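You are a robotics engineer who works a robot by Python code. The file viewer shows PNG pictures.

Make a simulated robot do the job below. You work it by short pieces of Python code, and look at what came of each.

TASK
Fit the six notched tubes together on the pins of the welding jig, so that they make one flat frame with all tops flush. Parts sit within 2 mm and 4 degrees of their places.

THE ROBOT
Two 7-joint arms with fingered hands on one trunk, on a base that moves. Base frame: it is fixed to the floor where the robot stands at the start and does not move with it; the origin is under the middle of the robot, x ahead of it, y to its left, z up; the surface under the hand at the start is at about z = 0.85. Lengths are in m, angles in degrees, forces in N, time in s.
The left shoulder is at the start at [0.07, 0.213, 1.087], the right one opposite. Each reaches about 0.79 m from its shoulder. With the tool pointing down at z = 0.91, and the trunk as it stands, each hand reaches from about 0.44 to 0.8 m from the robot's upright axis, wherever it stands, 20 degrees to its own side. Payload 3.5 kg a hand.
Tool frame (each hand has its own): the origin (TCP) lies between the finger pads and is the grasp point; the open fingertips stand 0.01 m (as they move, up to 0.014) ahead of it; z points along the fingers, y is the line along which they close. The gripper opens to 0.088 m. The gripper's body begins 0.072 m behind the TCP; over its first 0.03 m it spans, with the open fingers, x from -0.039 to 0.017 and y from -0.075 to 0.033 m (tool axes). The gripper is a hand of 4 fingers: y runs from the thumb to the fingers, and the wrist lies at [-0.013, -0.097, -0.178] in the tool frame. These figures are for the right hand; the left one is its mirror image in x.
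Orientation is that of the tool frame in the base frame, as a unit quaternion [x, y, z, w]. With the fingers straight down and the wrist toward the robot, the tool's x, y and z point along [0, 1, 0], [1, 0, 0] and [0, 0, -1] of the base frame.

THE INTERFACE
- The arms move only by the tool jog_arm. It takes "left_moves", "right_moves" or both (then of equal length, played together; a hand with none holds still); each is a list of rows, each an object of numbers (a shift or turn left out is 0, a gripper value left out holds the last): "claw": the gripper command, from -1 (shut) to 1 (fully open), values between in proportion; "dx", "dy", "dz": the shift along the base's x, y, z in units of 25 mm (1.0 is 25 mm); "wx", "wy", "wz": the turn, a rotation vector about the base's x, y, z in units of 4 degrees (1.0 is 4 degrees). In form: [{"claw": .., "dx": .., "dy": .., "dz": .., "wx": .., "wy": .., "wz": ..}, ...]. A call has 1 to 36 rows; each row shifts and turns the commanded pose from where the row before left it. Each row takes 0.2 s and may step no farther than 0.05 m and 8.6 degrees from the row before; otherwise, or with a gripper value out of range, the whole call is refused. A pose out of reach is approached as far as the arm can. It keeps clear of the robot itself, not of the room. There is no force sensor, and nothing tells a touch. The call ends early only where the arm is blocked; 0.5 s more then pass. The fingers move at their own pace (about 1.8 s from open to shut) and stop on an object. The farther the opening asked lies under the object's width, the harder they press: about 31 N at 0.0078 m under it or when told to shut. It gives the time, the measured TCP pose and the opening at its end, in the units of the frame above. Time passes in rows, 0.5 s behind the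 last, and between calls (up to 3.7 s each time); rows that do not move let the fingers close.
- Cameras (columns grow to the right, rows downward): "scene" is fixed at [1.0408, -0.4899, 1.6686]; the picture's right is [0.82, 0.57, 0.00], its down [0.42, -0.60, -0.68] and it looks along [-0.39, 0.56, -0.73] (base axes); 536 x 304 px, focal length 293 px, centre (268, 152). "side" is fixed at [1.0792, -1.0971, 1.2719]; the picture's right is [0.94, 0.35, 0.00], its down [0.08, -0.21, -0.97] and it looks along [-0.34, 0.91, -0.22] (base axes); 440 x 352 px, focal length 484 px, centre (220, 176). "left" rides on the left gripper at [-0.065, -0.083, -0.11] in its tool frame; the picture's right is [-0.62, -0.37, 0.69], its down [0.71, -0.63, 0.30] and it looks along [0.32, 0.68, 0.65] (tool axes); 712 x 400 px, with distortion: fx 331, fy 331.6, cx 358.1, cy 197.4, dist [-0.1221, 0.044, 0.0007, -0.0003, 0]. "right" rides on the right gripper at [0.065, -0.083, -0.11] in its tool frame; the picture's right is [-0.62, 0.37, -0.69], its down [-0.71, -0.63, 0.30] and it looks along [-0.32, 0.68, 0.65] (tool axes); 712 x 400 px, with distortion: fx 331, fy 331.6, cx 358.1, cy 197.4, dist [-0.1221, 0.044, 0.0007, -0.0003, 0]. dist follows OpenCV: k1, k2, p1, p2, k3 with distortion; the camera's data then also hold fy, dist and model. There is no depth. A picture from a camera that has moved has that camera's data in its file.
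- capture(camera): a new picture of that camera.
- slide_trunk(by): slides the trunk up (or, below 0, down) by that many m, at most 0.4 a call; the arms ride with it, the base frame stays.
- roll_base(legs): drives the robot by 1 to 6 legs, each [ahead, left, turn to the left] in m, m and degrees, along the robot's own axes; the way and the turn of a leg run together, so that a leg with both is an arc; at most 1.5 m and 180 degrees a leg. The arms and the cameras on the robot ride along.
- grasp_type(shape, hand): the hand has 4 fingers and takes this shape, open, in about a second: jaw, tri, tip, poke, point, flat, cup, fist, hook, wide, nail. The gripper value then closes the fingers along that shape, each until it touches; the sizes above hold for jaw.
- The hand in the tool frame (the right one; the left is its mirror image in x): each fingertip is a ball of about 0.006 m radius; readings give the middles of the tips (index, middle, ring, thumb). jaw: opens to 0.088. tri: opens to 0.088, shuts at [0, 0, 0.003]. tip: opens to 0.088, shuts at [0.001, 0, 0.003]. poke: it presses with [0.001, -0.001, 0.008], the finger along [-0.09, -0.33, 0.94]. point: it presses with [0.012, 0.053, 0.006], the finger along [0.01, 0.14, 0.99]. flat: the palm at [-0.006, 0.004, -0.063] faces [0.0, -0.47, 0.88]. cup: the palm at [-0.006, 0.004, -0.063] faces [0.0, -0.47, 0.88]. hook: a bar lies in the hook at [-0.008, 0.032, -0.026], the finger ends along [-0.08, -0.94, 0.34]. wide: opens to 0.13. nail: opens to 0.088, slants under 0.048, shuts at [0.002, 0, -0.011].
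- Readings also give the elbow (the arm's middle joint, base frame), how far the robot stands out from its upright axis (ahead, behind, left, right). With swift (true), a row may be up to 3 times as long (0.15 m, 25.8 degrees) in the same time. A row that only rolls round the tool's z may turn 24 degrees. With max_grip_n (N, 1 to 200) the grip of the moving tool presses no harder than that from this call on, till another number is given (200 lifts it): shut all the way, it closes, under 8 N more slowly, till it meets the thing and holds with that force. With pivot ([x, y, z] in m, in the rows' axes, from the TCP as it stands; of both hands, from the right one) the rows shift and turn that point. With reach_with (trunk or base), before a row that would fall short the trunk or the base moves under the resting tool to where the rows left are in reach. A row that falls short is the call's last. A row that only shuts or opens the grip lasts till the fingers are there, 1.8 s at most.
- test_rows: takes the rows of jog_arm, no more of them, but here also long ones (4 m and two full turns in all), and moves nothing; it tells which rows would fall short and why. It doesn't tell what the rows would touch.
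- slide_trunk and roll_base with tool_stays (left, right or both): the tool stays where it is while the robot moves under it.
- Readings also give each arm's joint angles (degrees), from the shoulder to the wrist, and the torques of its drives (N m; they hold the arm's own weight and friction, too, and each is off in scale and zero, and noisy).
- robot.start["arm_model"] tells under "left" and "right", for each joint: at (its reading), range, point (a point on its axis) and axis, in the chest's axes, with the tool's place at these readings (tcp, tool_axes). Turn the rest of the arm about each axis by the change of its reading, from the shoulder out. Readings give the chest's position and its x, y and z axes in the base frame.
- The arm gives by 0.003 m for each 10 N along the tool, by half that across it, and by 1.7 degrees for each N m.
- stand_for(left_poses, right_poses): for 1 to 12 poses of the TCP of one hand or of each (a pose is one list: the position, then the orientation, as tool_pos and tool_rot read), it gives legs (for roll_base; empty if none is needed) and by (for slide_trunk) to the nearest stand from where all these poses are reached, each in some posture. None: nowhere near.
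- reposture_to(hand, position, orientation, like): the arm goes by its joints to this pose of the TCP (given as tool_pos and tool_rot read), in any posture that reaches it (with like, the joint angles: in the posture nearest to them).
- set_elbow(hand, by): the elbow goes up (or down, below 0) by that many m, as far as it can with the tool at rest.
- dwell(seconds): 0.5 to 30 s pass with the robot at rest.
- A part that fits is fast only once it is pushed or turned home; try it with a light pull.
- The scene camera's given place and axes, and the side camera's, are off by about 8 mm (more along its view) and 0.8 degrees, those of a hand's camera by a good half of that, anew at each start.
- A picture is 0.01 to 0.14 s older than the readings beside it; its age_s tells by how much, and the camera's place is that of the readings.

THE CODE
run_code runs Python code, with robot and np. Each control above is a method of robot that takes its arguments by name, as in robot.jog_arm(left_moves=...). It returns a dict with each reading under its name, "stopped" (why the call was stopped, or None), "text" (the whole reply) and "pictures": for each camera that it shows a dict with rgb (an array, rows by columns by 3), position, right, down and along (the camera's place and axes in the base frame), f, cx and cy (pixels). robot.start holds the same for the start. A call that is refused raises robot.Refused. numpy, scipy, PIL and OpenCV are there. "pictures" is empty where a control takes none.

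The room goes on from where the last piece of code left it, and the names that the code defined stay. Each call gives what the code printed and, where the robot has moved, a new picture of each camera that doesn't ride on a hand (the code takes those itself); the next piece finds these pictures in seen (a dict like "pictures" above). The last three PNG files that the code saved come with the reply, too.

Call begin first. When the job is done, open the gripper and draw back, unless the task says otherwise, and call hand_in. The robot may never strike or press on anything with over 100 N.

Request:
begin()

```text
The code runs in /workdir/runs/start0.
clock: 0.0
left_tool_pos: [0.4226, 0.348, 1.0874]
left_tool_rot: [0.706, 0.708, -0.001, -0.001]
left_gripper_width: 0.0874
left_shape: jaw
left_fingertips: [[-0.0048, 0.0494, 0.0021], [0.0092, 0.0502, 0.0037], [0.0234, 0.0502, 0.0007], [0.0004, -0.0496, 0.0011]]
left_joint angles: [160.1, -16.5, -63.6, 117.6, -61.3, -20.8, -9.1]
left_joint torques: [7.33, -1.54, -3.3, -4.57, -0.11, 0.5, -0.02]
left_elbow: [0.1801, 0.1562, 1.3565]
right_tool_pos: [0.5471, -0.1295, 1.177]
right_tool_rot: [0.708, 0.707, 0.0, -0.001]
right_gripper_width: 0.0876
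right_shape: jaw
right_fingertips: [[0.0053, 0.0488, 0.0014], [-0.0092, 0.0503, 0.0028], [-0.0236, 0.0506, 0.0003], [-0.0003, -0.0505, 0.0004]]
right_joint angles: [147.7, 17.0, 63.6, 73.6, 76.3, -24.5, -35.0]
right_joint torques: [11.59, 0.13, 3.7, -3.82, -0.67, 0.42, 0.04]
right_elbow: [0.2386, -0.2726, 1.325]
trunk travel left (down, up): [-0.65, 0.19]
robot x, y, heading: [0.0021, -0.0012, 0.0]
stands out: [0.611, 0.265, 0.401, 0.351]
chest position: [0.0035, -0.0003, 1.086]
chest axes: [[1.0, 0.0, -0.0027], [0.0, 1.0, -0.0002], [0.0027, 0.0002, 1.0]]
at 0 s; pictures: scene, side
```

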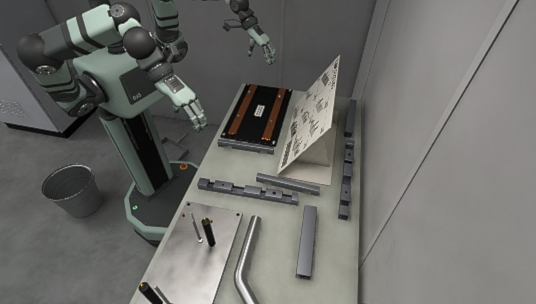

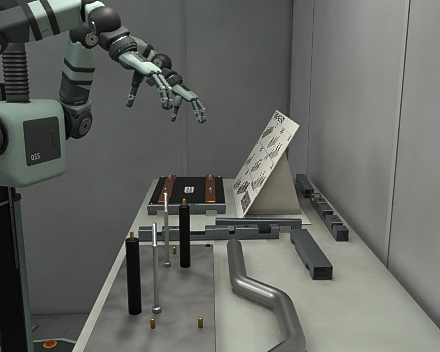

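```python
from PIL import Image
import cv2
print(robot.start.keys())
print(robot.start['arm_model'])
def save(p,name,s=1):
    im=Image.fromarray(p['rgb'].astype(np.uint8))
    if s!=1: im=im.resize((int(im.width*s),int(im.height*s)),Image.LANCZOS)
    im.save(name)
P={}
for c in ['scene','side','left','right']:
    r=robot.capture(camera=c)
    P[c]=r['pictures'][c]
    print(c,{k:v for k,v in P[c].items() if k!='rgb'})
save(P['scene'],'scene.png',3)
save(P['left'],'left.png',2)
save(P['right'],'right.png',2)
```

```text
dict_keys(['stopped', 'text', 'clock', 'left_tool_pos', 'left_tool_rot', 'left_gripper_width', 'left_shape', 'left_fingertips', 'left_joint angles', 'left_joint torques', 'left_elbow', 'right_tool_pos', 'right_tool_rot', 'right_gripper_width', 'right_shape', 'right_fingertips', 'right_joint angles', 'right_joint torques', 'right_elbow', 'trunk travel left (down, up)', 'robot x, y, heading', 'stands out', 'chest position', 'chest axes', 'pictures', 'arm_model'])
{'left': {'at': [160.14, -16.46, -63.63, 117.61, -61.26, -20.78, -9.07], 'range': [[-66.0, 170.0], [-23.0, 147.0], [-147.0, 147.0], [2.0, 144.0], [-84.0, 84.0], [-115.0, 115.0], [-172.0, 172.0]], 'point': [[0.0671, 0.1452, 0.0004], [0.0671, 0.2126, 0.0004], [0.0957, 0.1875, 0.0803], [0.1771, 0.1538, 0.2694], [0.2578, 0.3559, 0.2185], [0.3189, 0.36, 0.1801], [0.3522, 0.36, 0.1363]], 'axis': [[0.0, -1.0, -0.0002], [-0.9414, -0.0001, 0.3373], [-0.3235, 0.2835, -0.9028], [-0.801, 0.4258, 0.4207], [0.5201, 0.147, 0.8414], [0.1252, -0.9876, 0.0952], [-0.6054, 0.0, 0.7959]], 'slides': [False, False, False, False, False, False, False], 'tcp': [0.4166, 0.3474, 0.0027], 'tool_axes': [[0.0002, 1.0, 0.0002], [1.0, -0.0002, 0.0045], [0.0045, 0.0002, -1.0]]}, 'right': {'at': [147.72, 16.99, 63.56, 73.59, 76.27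, -24.52, -35.03], 'range': [[-66.0, 170.0], [-23.0, 147.0], [-147.0, 147.0], [2.0, 144.0], [-84.0, 84.0], [-115.0, 115.0], [-172.0, 172.0]], 'point': [[0.0671, -0.1456, 0.0003], [0.0671, -0.2131, 0.0003], [0.1121, -0.239, 0.072], [0.2321, -0.2747, 0.2388], [0.3835, -0.126, 0.309], [0.4429, -0.1432, 0.2714], [0.4762, -0.1432, 0.2277]], 'axis': [[0.0, -1.0, -0.0002], [0.8469, 0.0001, -0.5317], [0.5085, -0.2924, 0.8099], [-0.6892, 0.4256, 0.5864], [-0.342, 0.5224, -0.7811], [-0.457, -0.8188, -0.3475], [0.6051, 0.0001, -0.7961]], 'slides': [False, False, False, False, False, False, False], 'tcp': [0.5405, -0.1306, 0.094], 'tool_axes': [[0.0, 1.0, 0.0002], [1.0, 0.0, 0.0042], [0.0042, 0.0002, -1.0]]}}
scene {'position': array([ 1.0408, -0.4899,  1.6686]), 'right': array([0.8217, 0.5699, 0.    ]), 'down': array([ 0.4166, -0.6007, -0.6823]), 'along': array([-0.3888,  0.5607, -0.7311]), 'f': 293.0, 'cx': 268.0, 'cy': 152.0, 'age_s': 0.059}
side {'position': array([ 1.0792, -1.0971,  1.2719]), 'right': array([0.9374, 0.3484, 0.    ]), 'down': array([ 0.0779, -0.2095, -0.9747]), 'along': array([-0.3396,  0.9136, -0.2235]), 'f': 483.6, 'cx': 220.0, 'cy': 176.0, 'age_s': 0.111}
left {'position': array([0.3403, 0.2826, 1.1962]), 'right': array([-0.3678, -0.6193, -0.6936]), 'down': array([-0.6308,  0.7142, -0.3031]), 'along': array([ 0.6831,  0.3261, -0.6535]), 'f': 331.0, 'cx': 358.1, 'cy': 197.4, 'fy': 331.6, 'dist': array([-0.1221,  0.044 ,  0.0007, -0.0003,  0.    ]), 'model': 'radial', 'age_s': 0.044}
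right {'position': array([ 0.464 , -0.0635,  1.2887]), 'right': array([ 0.3697, -0.6203,  0.6918]), 'down': array([-0.6305, -0.7144, -0.3036]), 'along': array([ 0.6826, -0.324 , -0.6552]), 'f': 331.0, 'cx': 358.1, 'cy': 197.4, 'fy': 331.6, 'dist': array([-0.1221,  0.044 ,  0.0007, -0.0003,  0.    ]), 'model': 'radial', 'age_s': 0.026}
at 0 s; pictures: scene.png, left.png, right.png
```

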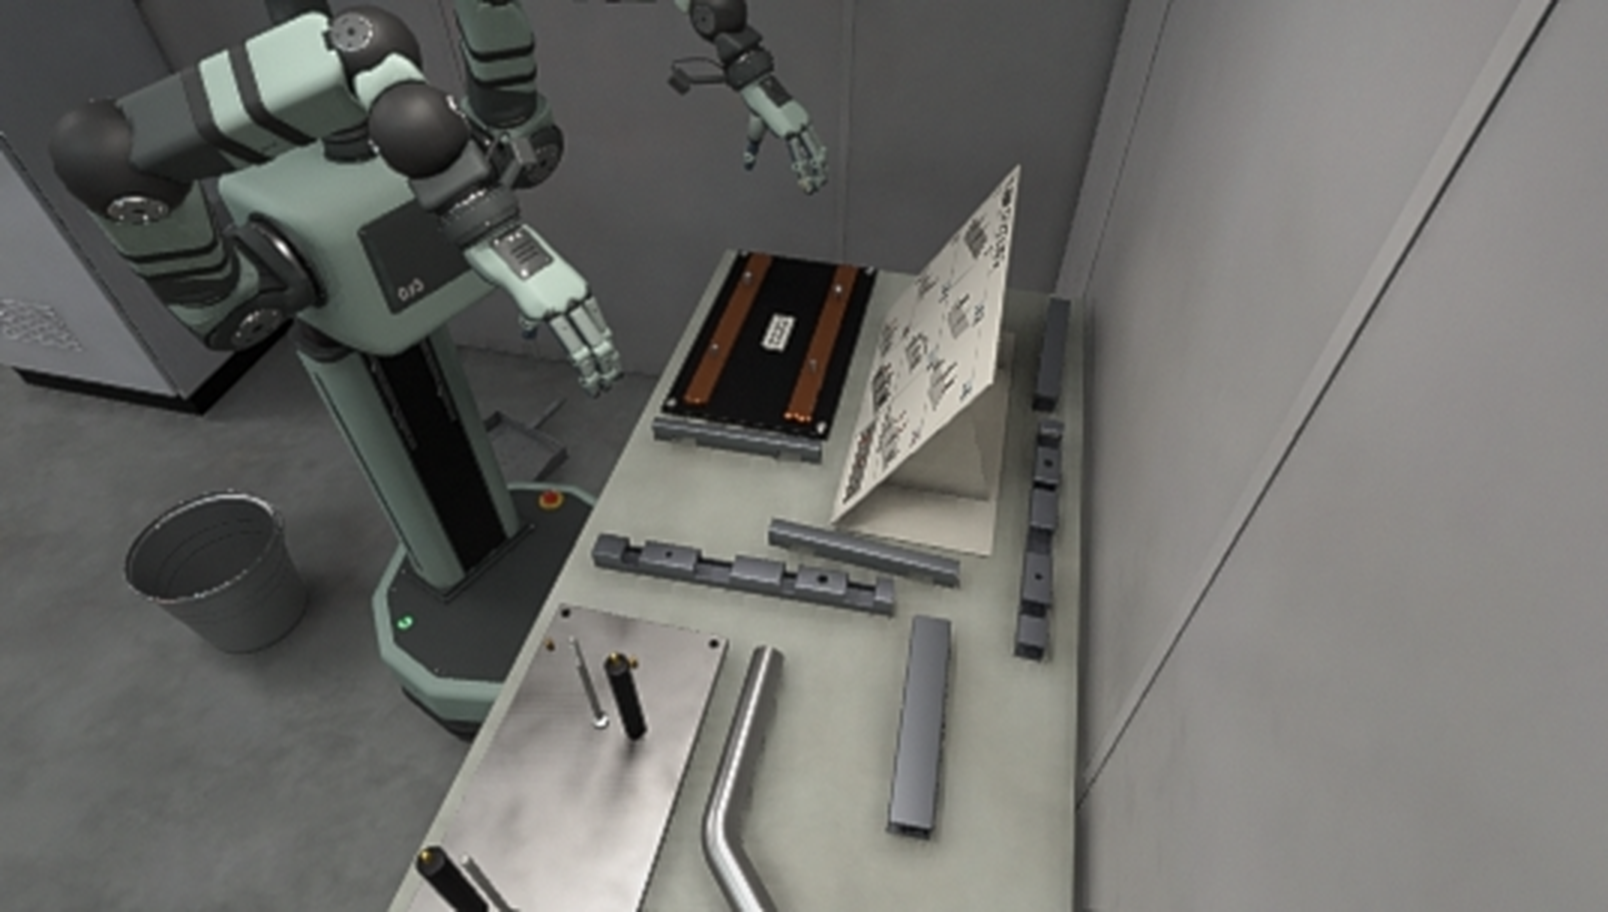

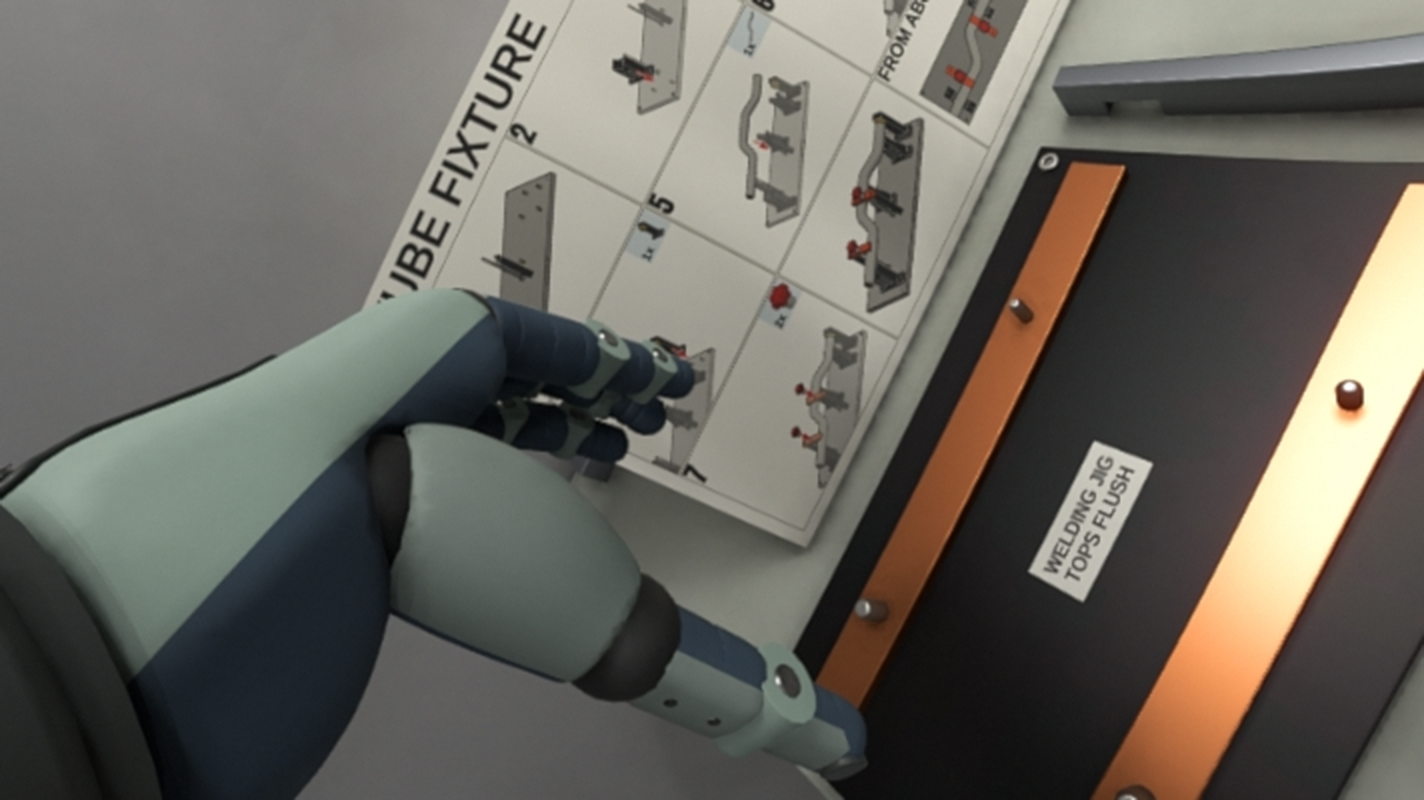

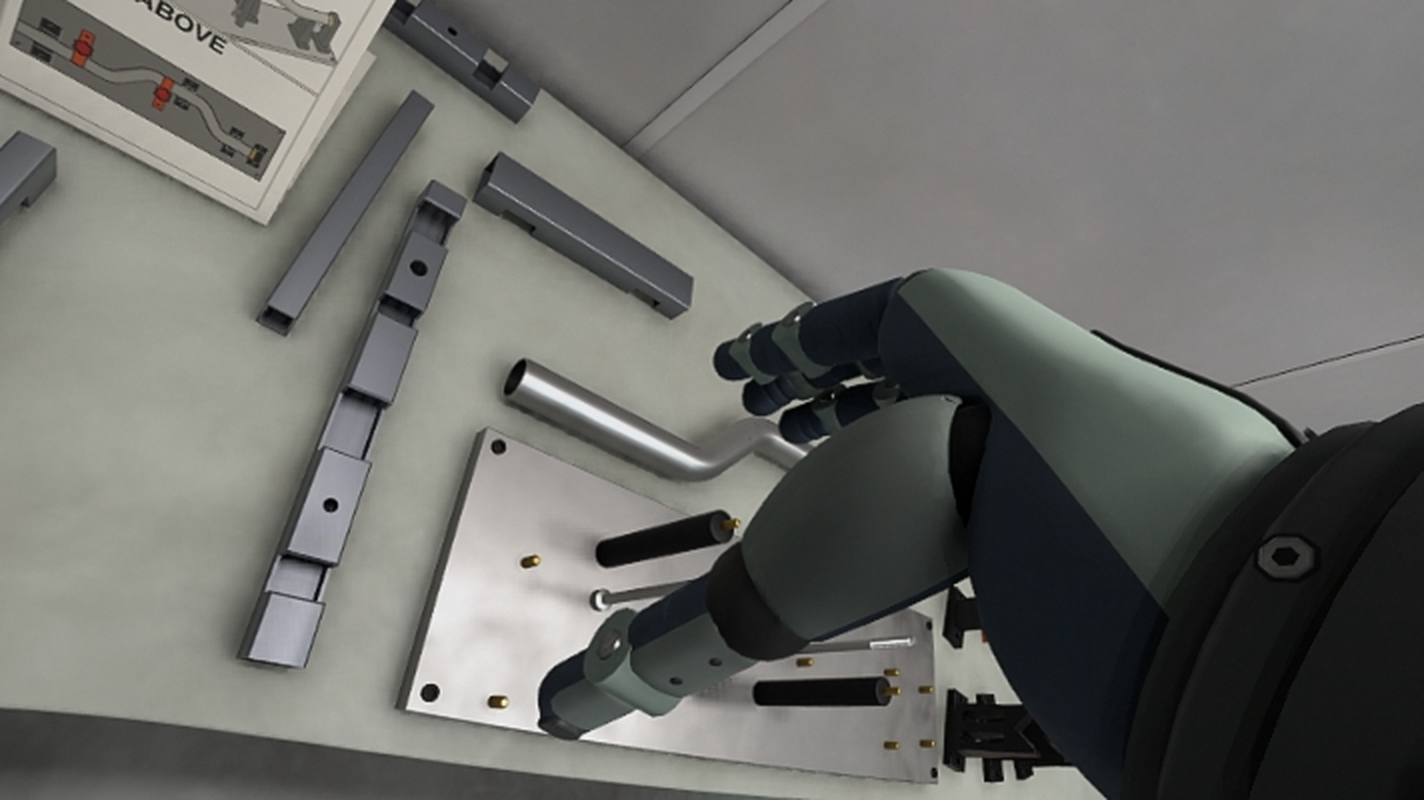

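```python
import pickle
from scipy.spatial.transform import Rotation as Rot
from PIL import ImageDraw
np.set_printoptions(precision=4,suppress=True,linewidth=150)
def camR(p):
    R=np.array([p['right'],p['down'],p['along']],float)
    u,s,vt=np.linalg.svd(R); return u@vt
def Kof(p): return np.array([[p['f'],0,p['cx']],[0,p.get('fy',p['f']),p['cy']],[0,0,1.]])
def proj(p,X):
    X=np.asarray(X,float); sh=X.shape[:-1]
    c=(X.reshape(-1,3)-p['position'])@camR(p).T
    x=c[:,0]/c[:,2]; y=c[:,1]/c[:,2]
    if 'dist' in p:
        k1,k2,p1,p2,k3=p['dist']; r2=x*x+y*y
        f=1+k1*r2+k2*r2*r2+k3*r2**3
        x,y=x*f+2*p1*x*y+p2*(r2+2*x*x), y*f+p1*(r2+2*y*y)+2*p2*x*y
    uv=np.stack([x*p['f']+p['cx'],y*p.get('fy',p['f'])+p['cy']],-1)
    uv[c[:,2]<=0.01]=-1e4
    return uv.reshape(*sh,2)
def ray(p,uv):
    uv=np.asarray(uv,float).reshape(-1,1,2)
    d=np.array(p['dist']) if 'dist' in p else np.zeros(5)
    n=cv2.undistortPointsIter(uv,Kof(p),d,None,None,(cv2.TERM_CRITERIA_COUNT|cv2.TERM_CRITERIA_EPS,50,1e-10)).reshape(-1,2)
    v=np.c_[n,np.ones(len(n))]@camR(p)
    return v/np.linalg.norm(v,axis=1,keepdims=True)
def onz(p,uv,z):
    v=ray(p,uv); t=(z-p['position'][2])/v[:,2]
    return p['position']+v*t[:,None]
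def ortho(p,z,xr,yr,res=0.001,grid=0.05,name=None):
    # up = +x, left = +y
    xs=np.arange(xr[1],xr[0],-res); ys=np.arange(yr[1],yr[0],-res)
    Y,X=np.meshgrid(ys,xs)
    uv=proj(p,np.stack([X,Y,np.full_like(X,z)],-1)).astype(np.float32)
    im=cv2.remap(p['rgb'].astype(np.uint8),uv[...,0],uv[...,1],cv2.INTER_CUBIC)
    I=Image.fromarray(im); d=ImageDraw.Draw(I,'RGBA')
    if grid:
        for x in np.arange(np.ceil(xr[0]/grid)*grid,xr[1],grid):
            r=(xr[1]-x)/res; d.line([(0,r),(I.width,r)],fill=(255,255,0,70)); d.text((2,r),'%.3f'%x,fill=(255,255,0,255))
        for y in np.arange(np.ceil(yr[0]/grid)*grid,yr[1],grid):
            c=(yr[1]-y)/res; d.line([(c,0),(c,I.height)],fill=(255,255,0,70)); d.text((c+2,2),'%.3f'%y,fill=(255,255,0,255))
    if name: I.save(name)
    return I
ortho(P['scene'],0.87,(0.25,1.05),(-0.6,0.8),name='o1.png')
ortho(P['right'],0.87,(0.25,1.05),(-0.6,0.8),name='o2.png')
save(P['side'],'side.png',3)
```

```text
at 0 s; pictures: o1.png, o2.png, side.png
```

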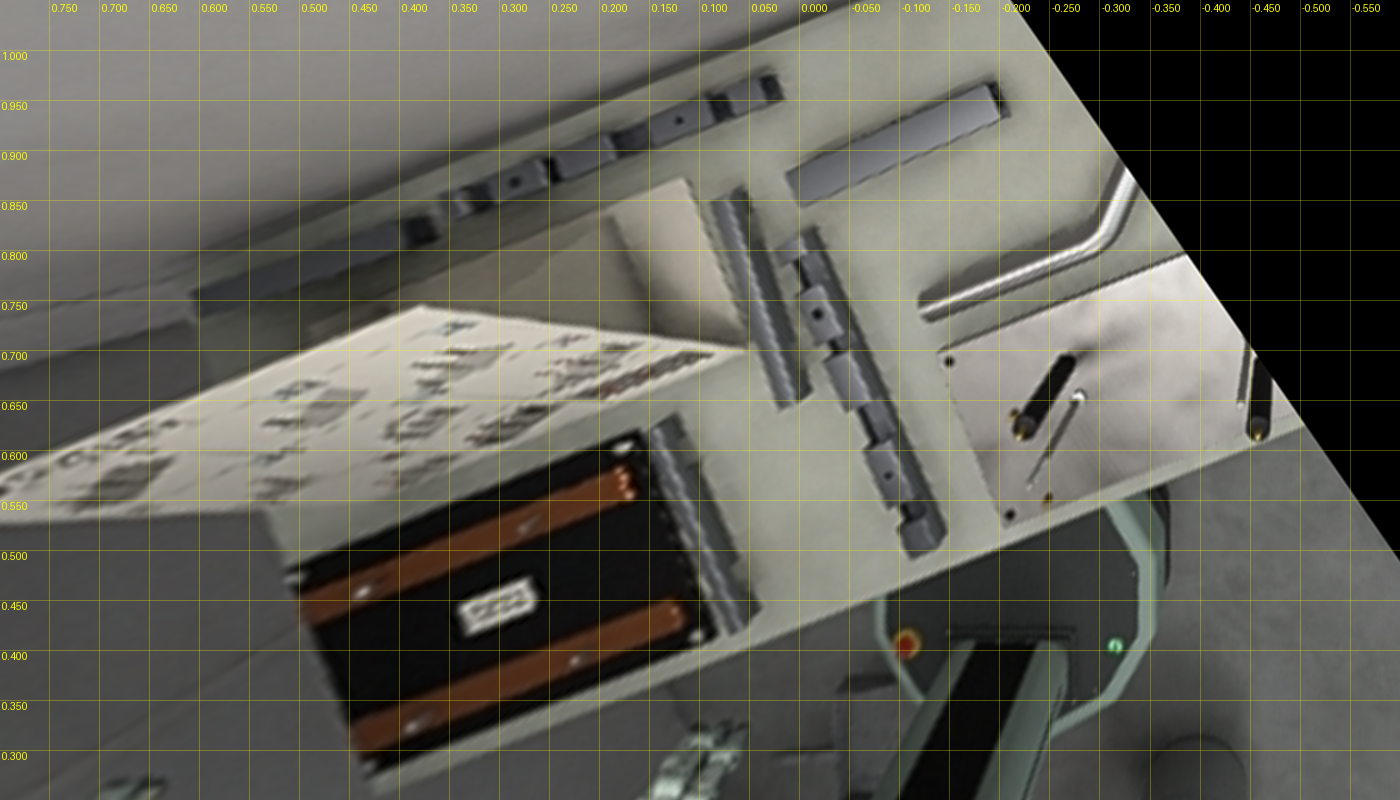

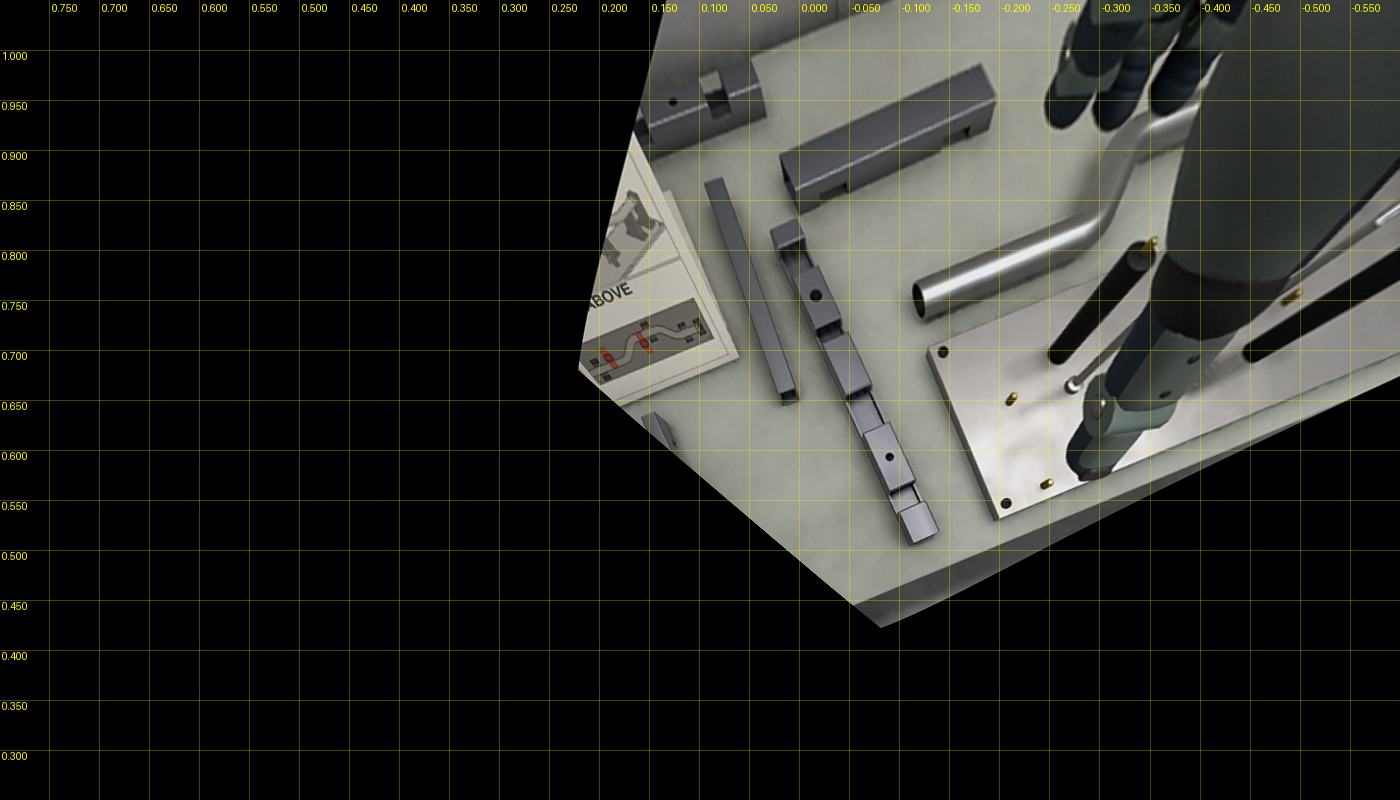

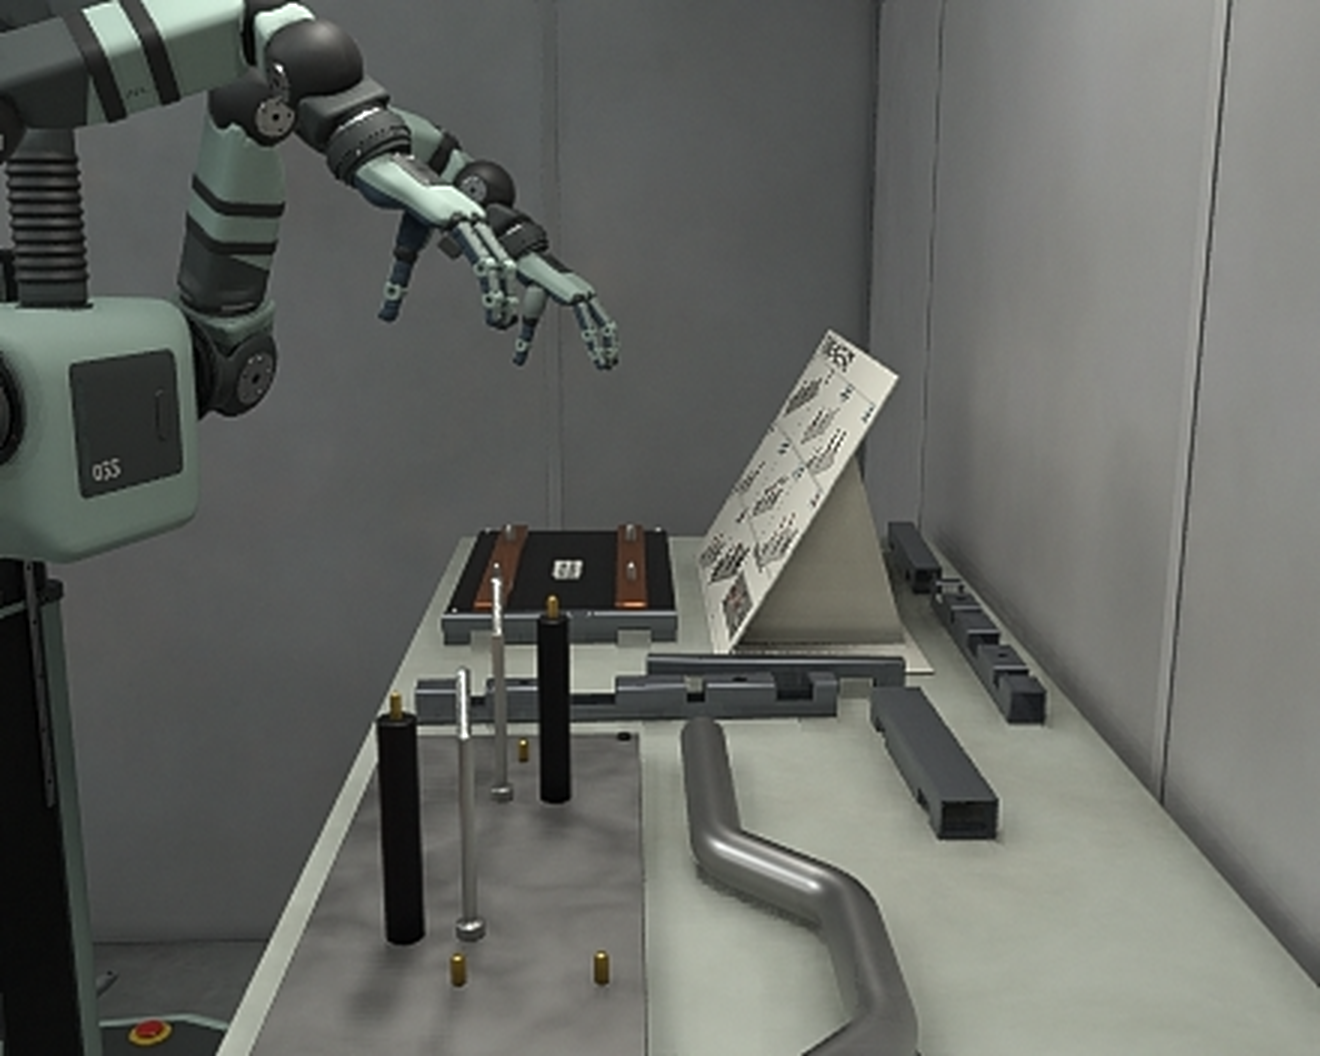

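```python
import time
ortho(P['scene'],0.0,(-0.8,1.0),(-1.0,1.2),res=0.002,grid=0.1,name='o1.png')
ortho(P['scene'],0.2,(-0.8,1.0),(-1.0,1.2),res=0.002,grid=0.1,name='o2.png')
print(robot.start['text'])
print([m for m in dir(robot) if not m.startswith('_')])
```

```text
clock: 0.0
left_tool_pos: [0.4226, 0.348, 1.0874]
left_tool_rot: [0.706, 0.708, -0.001, -0.001]
left_gripper_width: 0.0874
left_shape: jaw
left_fingertips: [[-0.0048, 0.0494, 0.0021], [0.0092, 0.0502, 0.0037], [0.0234, 0.0502, 0.0007], [0.0004, -0.0496, 0.0011]]
left_joint angles: [160.1, -16.5, -63.6, 117.6, -61.3, -20.8, -9.1]
left_joint torques: [7.33, -1.54, -3.3, -4.57, -0.11, 0.5, -0.02]
left_elbow: [0.1801, 0.1562, 1.3565]
right_tool_pos: [0.5471, -0.1295, 1.177]
right_tool_rot: [0.708, 0.707, 0.0, -0.001]
right_gripper_width: 0.0876
right_shape: jaw
right_fingertips: [[0.0053, 0.0488, 0.0014], [-0.0092, 0.0503, 0.0028], [-0.0236, 0.0506, 0.0003], [-0.0003, -0.0505, 0.0004]]
right_joint angles: [147.7, 17.0, 63.6, 73.6, 76.3, -24.5, -35.0]
right_joint torques: [11.59, 0.13, 3.7, -3.82, -0.67, 0.42, 0.04]
right_elbow: [0.2386, -0.2726, 1.325]
trunk travel left (down, up): [-0.65, 0.19]
robot x, y, heading: [0.0021, -0.0012, 0.0]
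stands out: [0.611, 0.265, 0.401, 0.351]
chest position: [0.0035, -0.0003, 1.086]
chest axes: [[1.0, 0.0, -0.0027], [0.0, 1.0, -0.0002], [0.0027, 0.0002, 1.0]]
['Refused', 'start']
at 0 s; pictures: o1.png, o2.png
```

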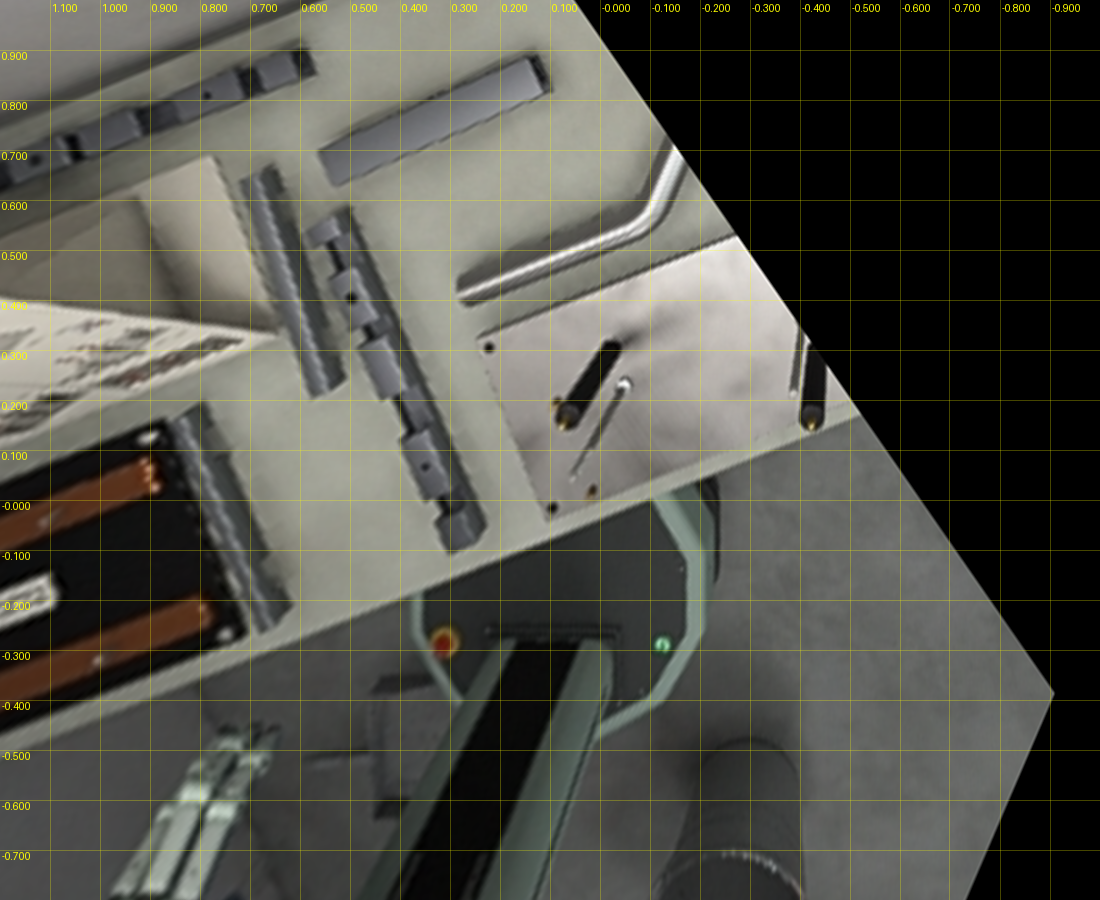

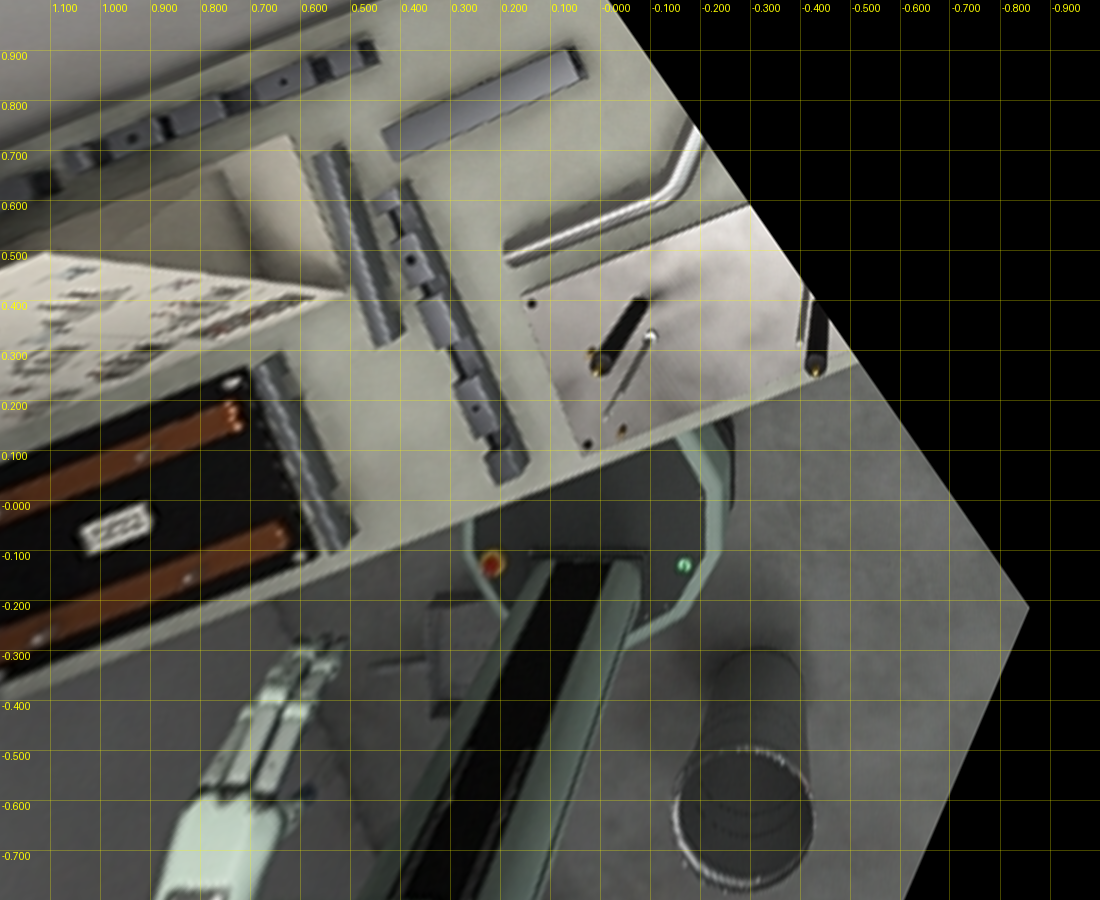

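```python
TH=np.radians(20.0)
def Rz(a): a=np.radians(a); return np.array([[np.cos(a),-np.sin(a),0],[np.sin(a),np.cos(a),0],[0,0,1]])
def Rx(a): return Rot.from_euler('x',a,degrees=True).as_matrix()
def Ry(a): return Rot.from_euler('y',a,degrees=True).as_matrix()
RT=Rz(20.0)   # table frame -> base frame
R0=np.array([[0,1,0],[1,0,0],[0,0,-1.]])
S={'r':robot.start}
def upd(r):
    if 'left_tool_pos' in r: S['r']=r
    if r.get('stopped'): print('STOPPED:',r['stopped'])
    return r
def pose(h,r=None):
    r=r or S['r']
    return RT.T@np.array(r[h+'_tool_pos']), RT.T@Rot.from_quat(r[h+'_tool_rot']).as_matrix()
def ori(yaw=0,tilt=0,roll=0):
    # tilt>0: wrist goes up over the TCP (fingers point back toward thumb side)
    return Rz(yaw)@Ry(tilt)@Rx(roll)@R0
def ypr(R):
    return Rot.from_matrix(R@R0.T).as_euler('ZYX',degrees=True)
def show(h=None):
    for hh in ([h] if h else ['left','right']):
        p,R=pose(hh); r=S['r']
        print(hh,p,'ypr',ypr(R).round(2),'w',r[hh+'_gripper_width'],'q',r[hh+'_joint angles'],'elb',(RT.T@np.array(r[hh+'_elbow'])).round(3))
    b=S['r']['robot x, y, heading']; print('base',(RT.T@np.array([b[0],b[1],0]))[:2],b[2]-20,'chest z',S['r']['chest position'][2],'t',S['r']['clock'])
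def mkrows(p0,Ra,p1,Rb,step=0.025,rstep=5,n=None):
    d=RT@(np.asarray(p1)-p0); w=RT@Rot.from_matrix(Rb@Ra.T).as_rotvec(degrees=True)
    if n is None: n=int(max(1,np.ceil(np.linalg.norm(d)/step),np.ceil(np.linalg.norm(w)/rstep)))
    return [dict(dx=float(d[0]/n/.025),dy=float(d[1]/n/.025),dz=float(d[2]/n/.025),wx=float(w[0]/n/4),wy=float(w[1]/n/4),wz=float(w[2]/n/4)) for i in range(n)]
def play(h,rows,**kw):
    r=None
    for i in range(0,len(rows),36):
        r=upd(robot.jog_arm(**{h+'_moves':rows[i:i+36]},**kw))
        if r.get('stopped'): break
    return r
def goto(h,p=None,R=None,step=0.025,rstep=5,claw=None,**kw):
    p0,Ra=pose(h)
    p=p0 if p is None else np.asarray(p,float); R=Ra if R is None else R
    rows=mkrows(p0,Ra,p,R,step,rstep)
    if claw is not None: rows[0]['claw']=claw
    r=play(h,rows,**kw)
    p1,R1=pose(h)
    e=np.linalg.norm(p1-p); ea=np.degrees(Rot.from_matrix(R1@R.T).magnitude())
    if e>0.003 or ea>1.0: print('goto err',p1-p,ea)
    return r
def test(h,wps):
    p0,Ra=pose(h); rows=[]
    for p,R in wps:
        rows+=mkrows(p0,Ra,p,R,n=1); p0,Ra=np.asarray(p,float),R
    r=robot.test_rows(**{h+'_moves':rows}); return r['text']
CAPS=[]
def cap(c):
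    r=robot.capture(camera=c); p=dict(r['pictures'][c])
    if 'left_tool_pos' in r: S['r']=r
    for k in ['position','right','down','along']: p[k]=RT.T@np.array(p[k],float)
    p['cam']=c; p['id']=len(CAPS)
    if c in('left','right'): p['tp'],p['tR']=pose(c)
    p['rd']={k:v for k,v in S['r'].items() if k not in('pictures','arm_model')}
    CAPS.append(p); return p
r=upd(robot.roll_base(legs=[[0,0,20]])); print(r['text'])
show()
a=cap('left'); b=cap('right'); s=cap('scene')
print(robot.capture(camera='left')['text'])
save(a,'left.png',2); save(b,'right.png',2)
ortho(s,0.87,(0.3,1.05),(-0.7,0.6),name='o1.png')
```

```text
clock: 1.6
left_tool_pos: [0.2796, 0.4701, 1.0879]
left_tool_rot: [0.575, 0.818, -0.001, -0.001]
left_gripper_width: 0.0874
left_shape: jaw
left_fingertips: [[-0.0048, 0.0494, 0.0021], [0.0092, 0.0502, 0.0037], [0.0234, 0.0502, 0.0007], [0.0004, -0.0496, 0.0011]]
left_joint angles: [160.1, -16.4, -63.6, 117.6, -61.3, -20.9, -9.0]
left_joint torques: [7.36, -2.32, -3.16, -4.65, -0.12, 0.51, 0.0]
left_elbow: [0.1181, 0.2071, 1.355]
right_tool_pos: [0.5586, 0.0611, 1.1772]
right_tool_rot: [0.575, 0.818, 0.0, 0.0]
right_gripper_width: 0.0876
right_shape: jaw
right_fingertips: [[0.0053, 0.0488, 0.0014], [-0.0092, 0.0503, 0.0028], [-0.0236, 0.0506, 0.0003], [-0.0003, -0.0505, 0.0004]]
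right_joint angles: [147.7, 16.9, 63.5, 73.4, 76.3, -24.6, -35.1]
right_joint torques: [11.48, 0.82, 4.07, -3.37, -0.76, 0.36, 0.08]
right_elbow: [0.3172, -0.1791, 1.324]
trunk travel left (down, up): [-0.65, 0.19]
robot x, y, heading: [-0.0007, -0.0025, 19.9]
stands out: [0.611, 0.265, 0.401, 0.351]
chest position: [0.0035, 0.0001, 1.086]
chest axes: [[0.9406, 0.3395, -0.0027], [-0.3395, 0.9406, 0.0003], [0.0027, 0.0006, 1.0]]
left [0.4235 0.3461 1.0879] ypr [-0.21  0.16  0.03] w 0.0874 q [160.1, -16.4, -63.6, 117.6, -61.3, -20.9, -9.0] elb [0.182 0.154 1.355]
right [ 0.5458 -0.1336  1.1772] ypr [-0.21  0.    0.  ] w 0.0876 q [147.7, 16.9, 63.5, 73.4, 76.3, -24.6, -35.1] elb [ 0.237 -0.277  1.324]
base [-0.0015 -0.0021] -0.10000000000000142 chest z 1.086 t 1.6
taken
at 2 s; pictures: scene, side, left.png, right.png, o1.png
```

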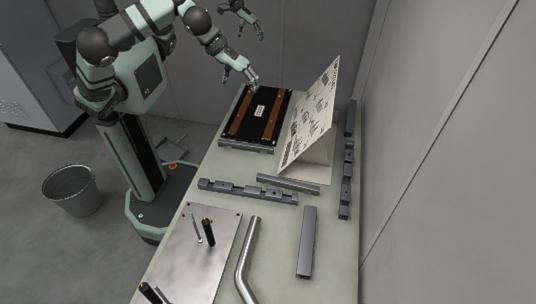

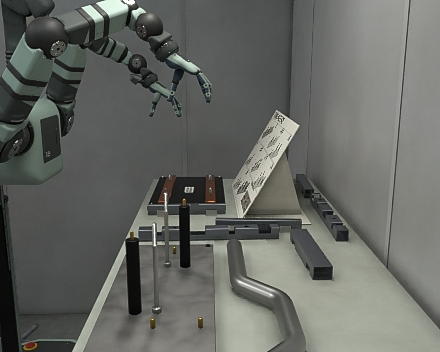

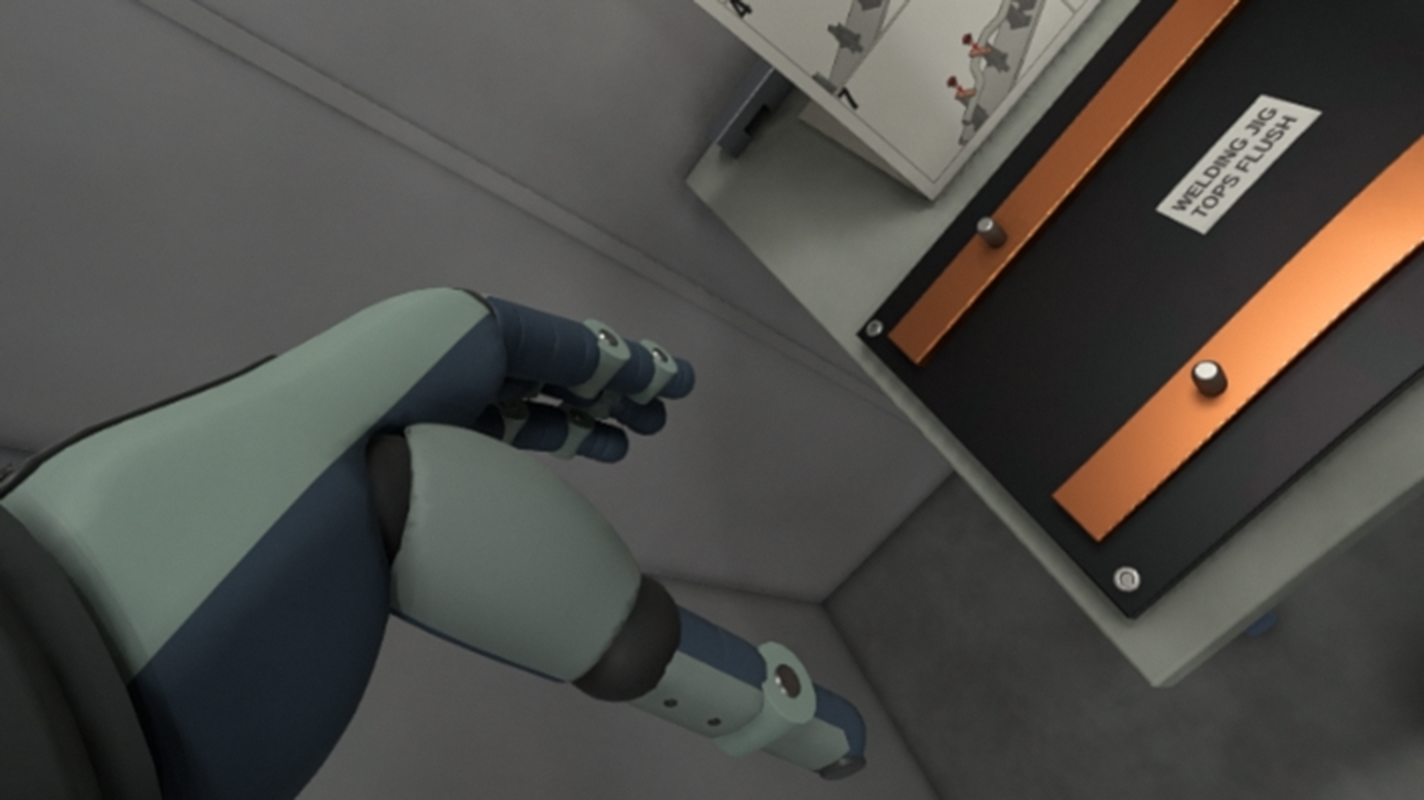

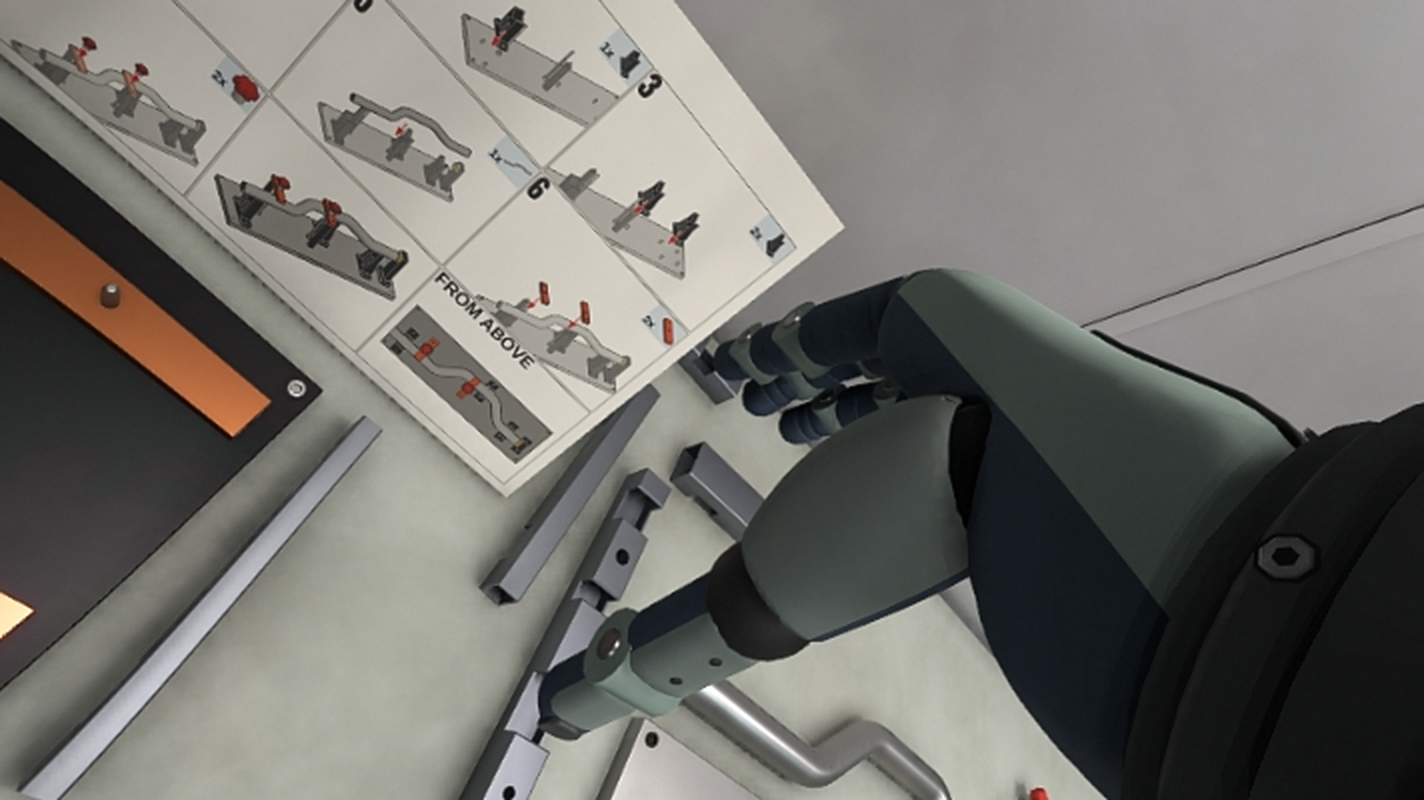

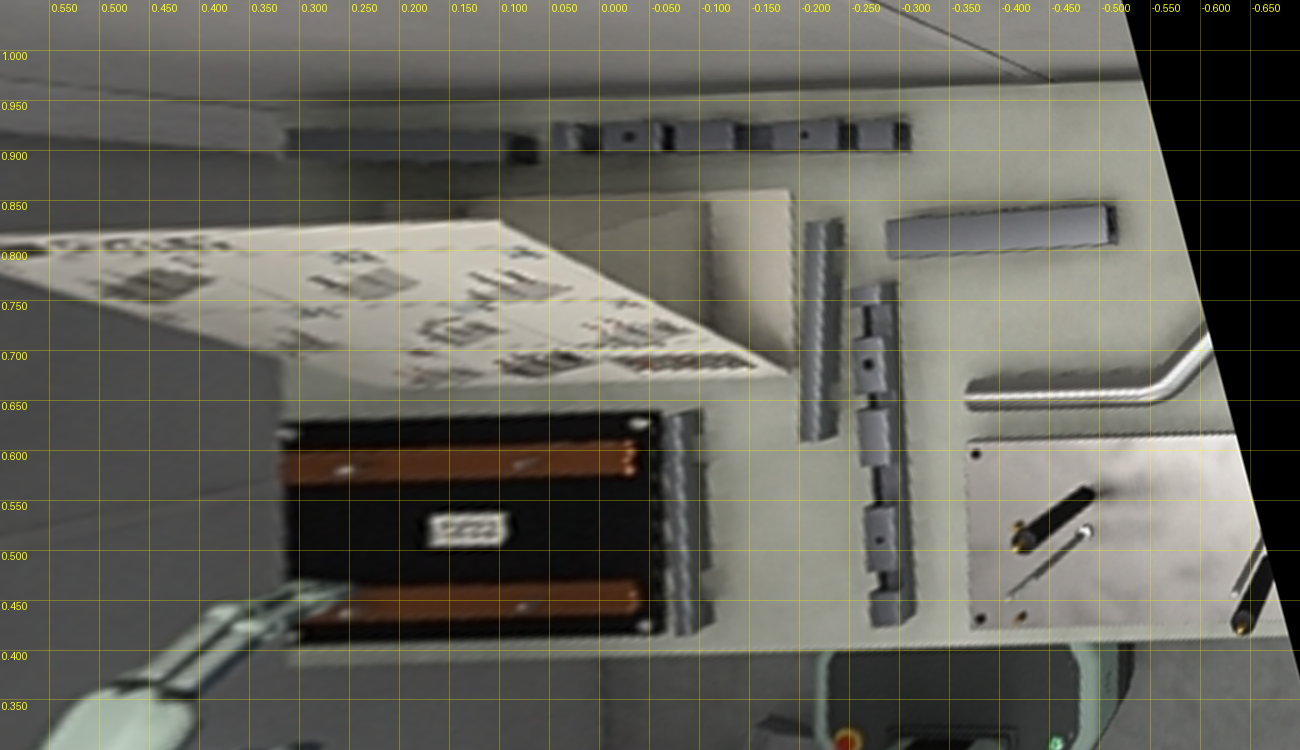

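```python
from scipy.optimize import least_squares
AM=robot.start['arm_model']
def fk_chest(h,q):
    m=AM[h]; R=np.eye(3); t=np.zeros(3); pts=[]
    for i in range(7):
        p=np.array(m['point'][i]); a=np.array(m['axis'][i]); a=a/np.linalg.norm(a)
        pts.append(R@p+t)
        Ri=Rot.from_rotvec(a*np.radians(q[i]-m['at'][i])).as_matrix()
        t=R@(p-Ri@p)+t; R=R@Ri
    return R@np.array(m['tcp'])+t, R@np.array(m['tool_axes']).T, np.array(pts)
def chest(r=None):
    r=r or S['r']; return RT.T@np.array(r['chest position']), RT.T@np.array(r['chest axes']).T
def fk(h,q,ch=None):
    cp,cR=ch or chest(); p,R,pts=fk_chest(h,q)
    return cR@p+cp,cR@R,pts@cR.T+cp
for h in ['left','right']:
    p,R,pts=fk(h,S['r'][h+'_joint angles']); print(p,pose(h)[0],ypr(R)); print(pts)
    print('in tool',(pts-p)@R)
def ik(h,p,R,ch=None,q0=None,n=12,seed=0):
    rg=np.array(AM[h]['range']); rng=np.random.default_rng(seed); out=[]
    mid=rg.mean(1); half=(rg[:,1]-rg[:,0])/2
    for k in range(n):
        qi=np.array(q0,float) if (q0 is not None and k==0) else mid+half*rng.uniform(-.7,.7,7)
        qi=np.clip(qi,rg[:,0]+1.1,rg[:,1]-1.1)
        def f(q):
            a,b,_=fk(h,q,ch)
            return np.r_[(a-p)*1000,Rot.from_matrix(b@R.T).as_rotvec()*300,0.5*((q-mid)/half)**3]
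        s=least_squares(f,qi,bounds=(rg[:,0]+1,rg[:,1]-1),max_nfev=60)
        e=np.linalg.norm(s.fun[:6])
        if e<1: out.append((np.min(np.minimum(s.x-rg[:,0],rg[:,1]-s.x)),s.x))
    out.sort(key=lambda x:-x[0]); return out
# nominal mounts
MN={}
for c in CAPS+[]:
    if c['cam'] in('left','right'):
        MN[c['cam']]=(c['tR'].T@(c['position']-c['tp']),c['tR'].T@camR(c).T)
        print(c['cam'],MN[c['cam']])
for tilt in (0,20,36):
  for yaw in (0,-45,-90):
    print(tilt,yaw,test('left',[([0.5,0.2,1.05],ori(yaw,tilt))]))
```

```text
[0.4206 0.3449 1.0871] [0.4235 0.3461 1.0879] [-0.1649  0.055  -0.1062]
[[0.0708 0.1439 1.0863]
 [0.071  0.2113 1.0863]
 [0.0998 0.1862 1.1661]
 [0.1818 0.1524 1.3549]
 [0.2629 0.3543 1.3036]
 [0.3239 0.3581 1.265 ]
 [0.3569 0.3579 1.221 ]]
in tool [[-0.202  -0.3492  0.0016]
 [-0.1346 -0.3492  0.0014]
 [-0.1598 -0.3204 -0.0784]
 [-0.1937 -0.2385 -0.2673]
 [ 0.0085 -0.1579 -0.2164]
 [ 0.0126 -0.0969 -0.1778]
 [ 0.0126 -0.0638 -0.1339]]
[ 0.544  -0.1333  1.1786] [ 0.5458 -0.1336  1.1772] [-0.2056 -0.047   0.0382]
[[ 0.07   -0.1469  1.0861]
 [ 0.0699 -0.2144  1.0861]
 [ 0.115  -0.2403  1.1576]
 [ 0.2355 -0.2761  1.3241]
 [ 0.3877 -0.1281  1.3941]
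 [ 0.447  -0.1456  1.3564]
 [ 0.4801 -0.1457  1.3126]]
in tool [[-0.0154 -0.474   0.0922]
 [-0.0829 -0.4739  0.0922]
 [-0.1086 -0.4286  0.0206]
 [-0.1438 -0.3079 -0.1458]
 [ 0.0047 -0.1561 -0.2156]
 [-0.0126 -0.0968 -0.1778]
 [-0.0126 -0.0637 -0.134 ]]
left (array([-0.0649, -0.082 , -0.1087]), array([[-0.6203,  0.7141,  0.3244],
       [-0.3671, -0.6298,  0.6845],
       [ 0.6931,  0.3055,  0.6529]]))
right (array([ 0.0665, -0.0811, -0.1109]), array([[-0.6203, -0.7141, -0.3246],
       [ 0.3701, -0.6312,  0.6816],
       [-0.6916,  0.3027,  0.6558]]))
0 0 every row is in reach
left fingertips at the last pose, as now bent (base frame): [[0.448, 0.371, 1.048], [0.444, 0.384, 1.047], [0.439, 0.397, 1.05], [0.353, 0.341, 1.049]]
0 -45 every row is in reach
left fingertips at the last pose, as now bent (base frame): [[0.442, 0.333, 1.048], [0.449, 0.346, 1.047], [0.455, 0.358, 1.05], [0.355, 0.38, 1.049]]
0 -90 every row is in reach
left fingertips at the last pose, as now bent (base frame): [[0.412, 0.311, 1.048], [0.426, 0.315, 1.047], [0.439, 0.319, 1.05], [0.383, 0.406, 1.049]]
20 0 every row is in reach
left fingertips at the last pose, as now bent (base frame): [[0.445, 0.369, 1.031], [0.44, 0.383, 1.03], [0.436, 0.396, 1.033], [0.356, 0.342, 1.066]]
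20 -45 every row is in reach
left fingertips at the last pose, as now bent (base frame): [[0.439, 0.335, 1.031], [0.446, 0.347, 1.03], [0.452, 0.36, 1.033], [0.357, 0.379, 1.066]]
20 -90 every row is in reach
left fingertips at the last pose, as now bent (base frame): [[0.411, 0.314, 1.031], [0.424, 0.318, 1.03], [0.438, 0.322, 1.033], [0.384, 0.403, 1.066]]
36 0 every row is in reach
left fingertips at the last pose, as now bent (base frame): [[0.438, 0.367, 1.019], [0.433, 0.38, 1.018], [0.43, 0.394, 1.02], [0.362, 0.344, 1.078]]
36 -45 every row is in reach
left fingertips at the last pose, as now bent (base frame): [[0.433, 0.338, 1.019], [0.439, 0.35, 1.018], [0.447, 0.362, 1.02], [0.363, 0.376, 1.078]]
36 -90 every row is in reach
left fingertips at the last pose, as now bent (base frame): [[0.409, 0.321, 1.019], [0.422, 0.325, 1.018], [0.436, 0.328, 1.02], [0.386, 0.397, 1.078]]
at 2 s; pictures: scene, side
```

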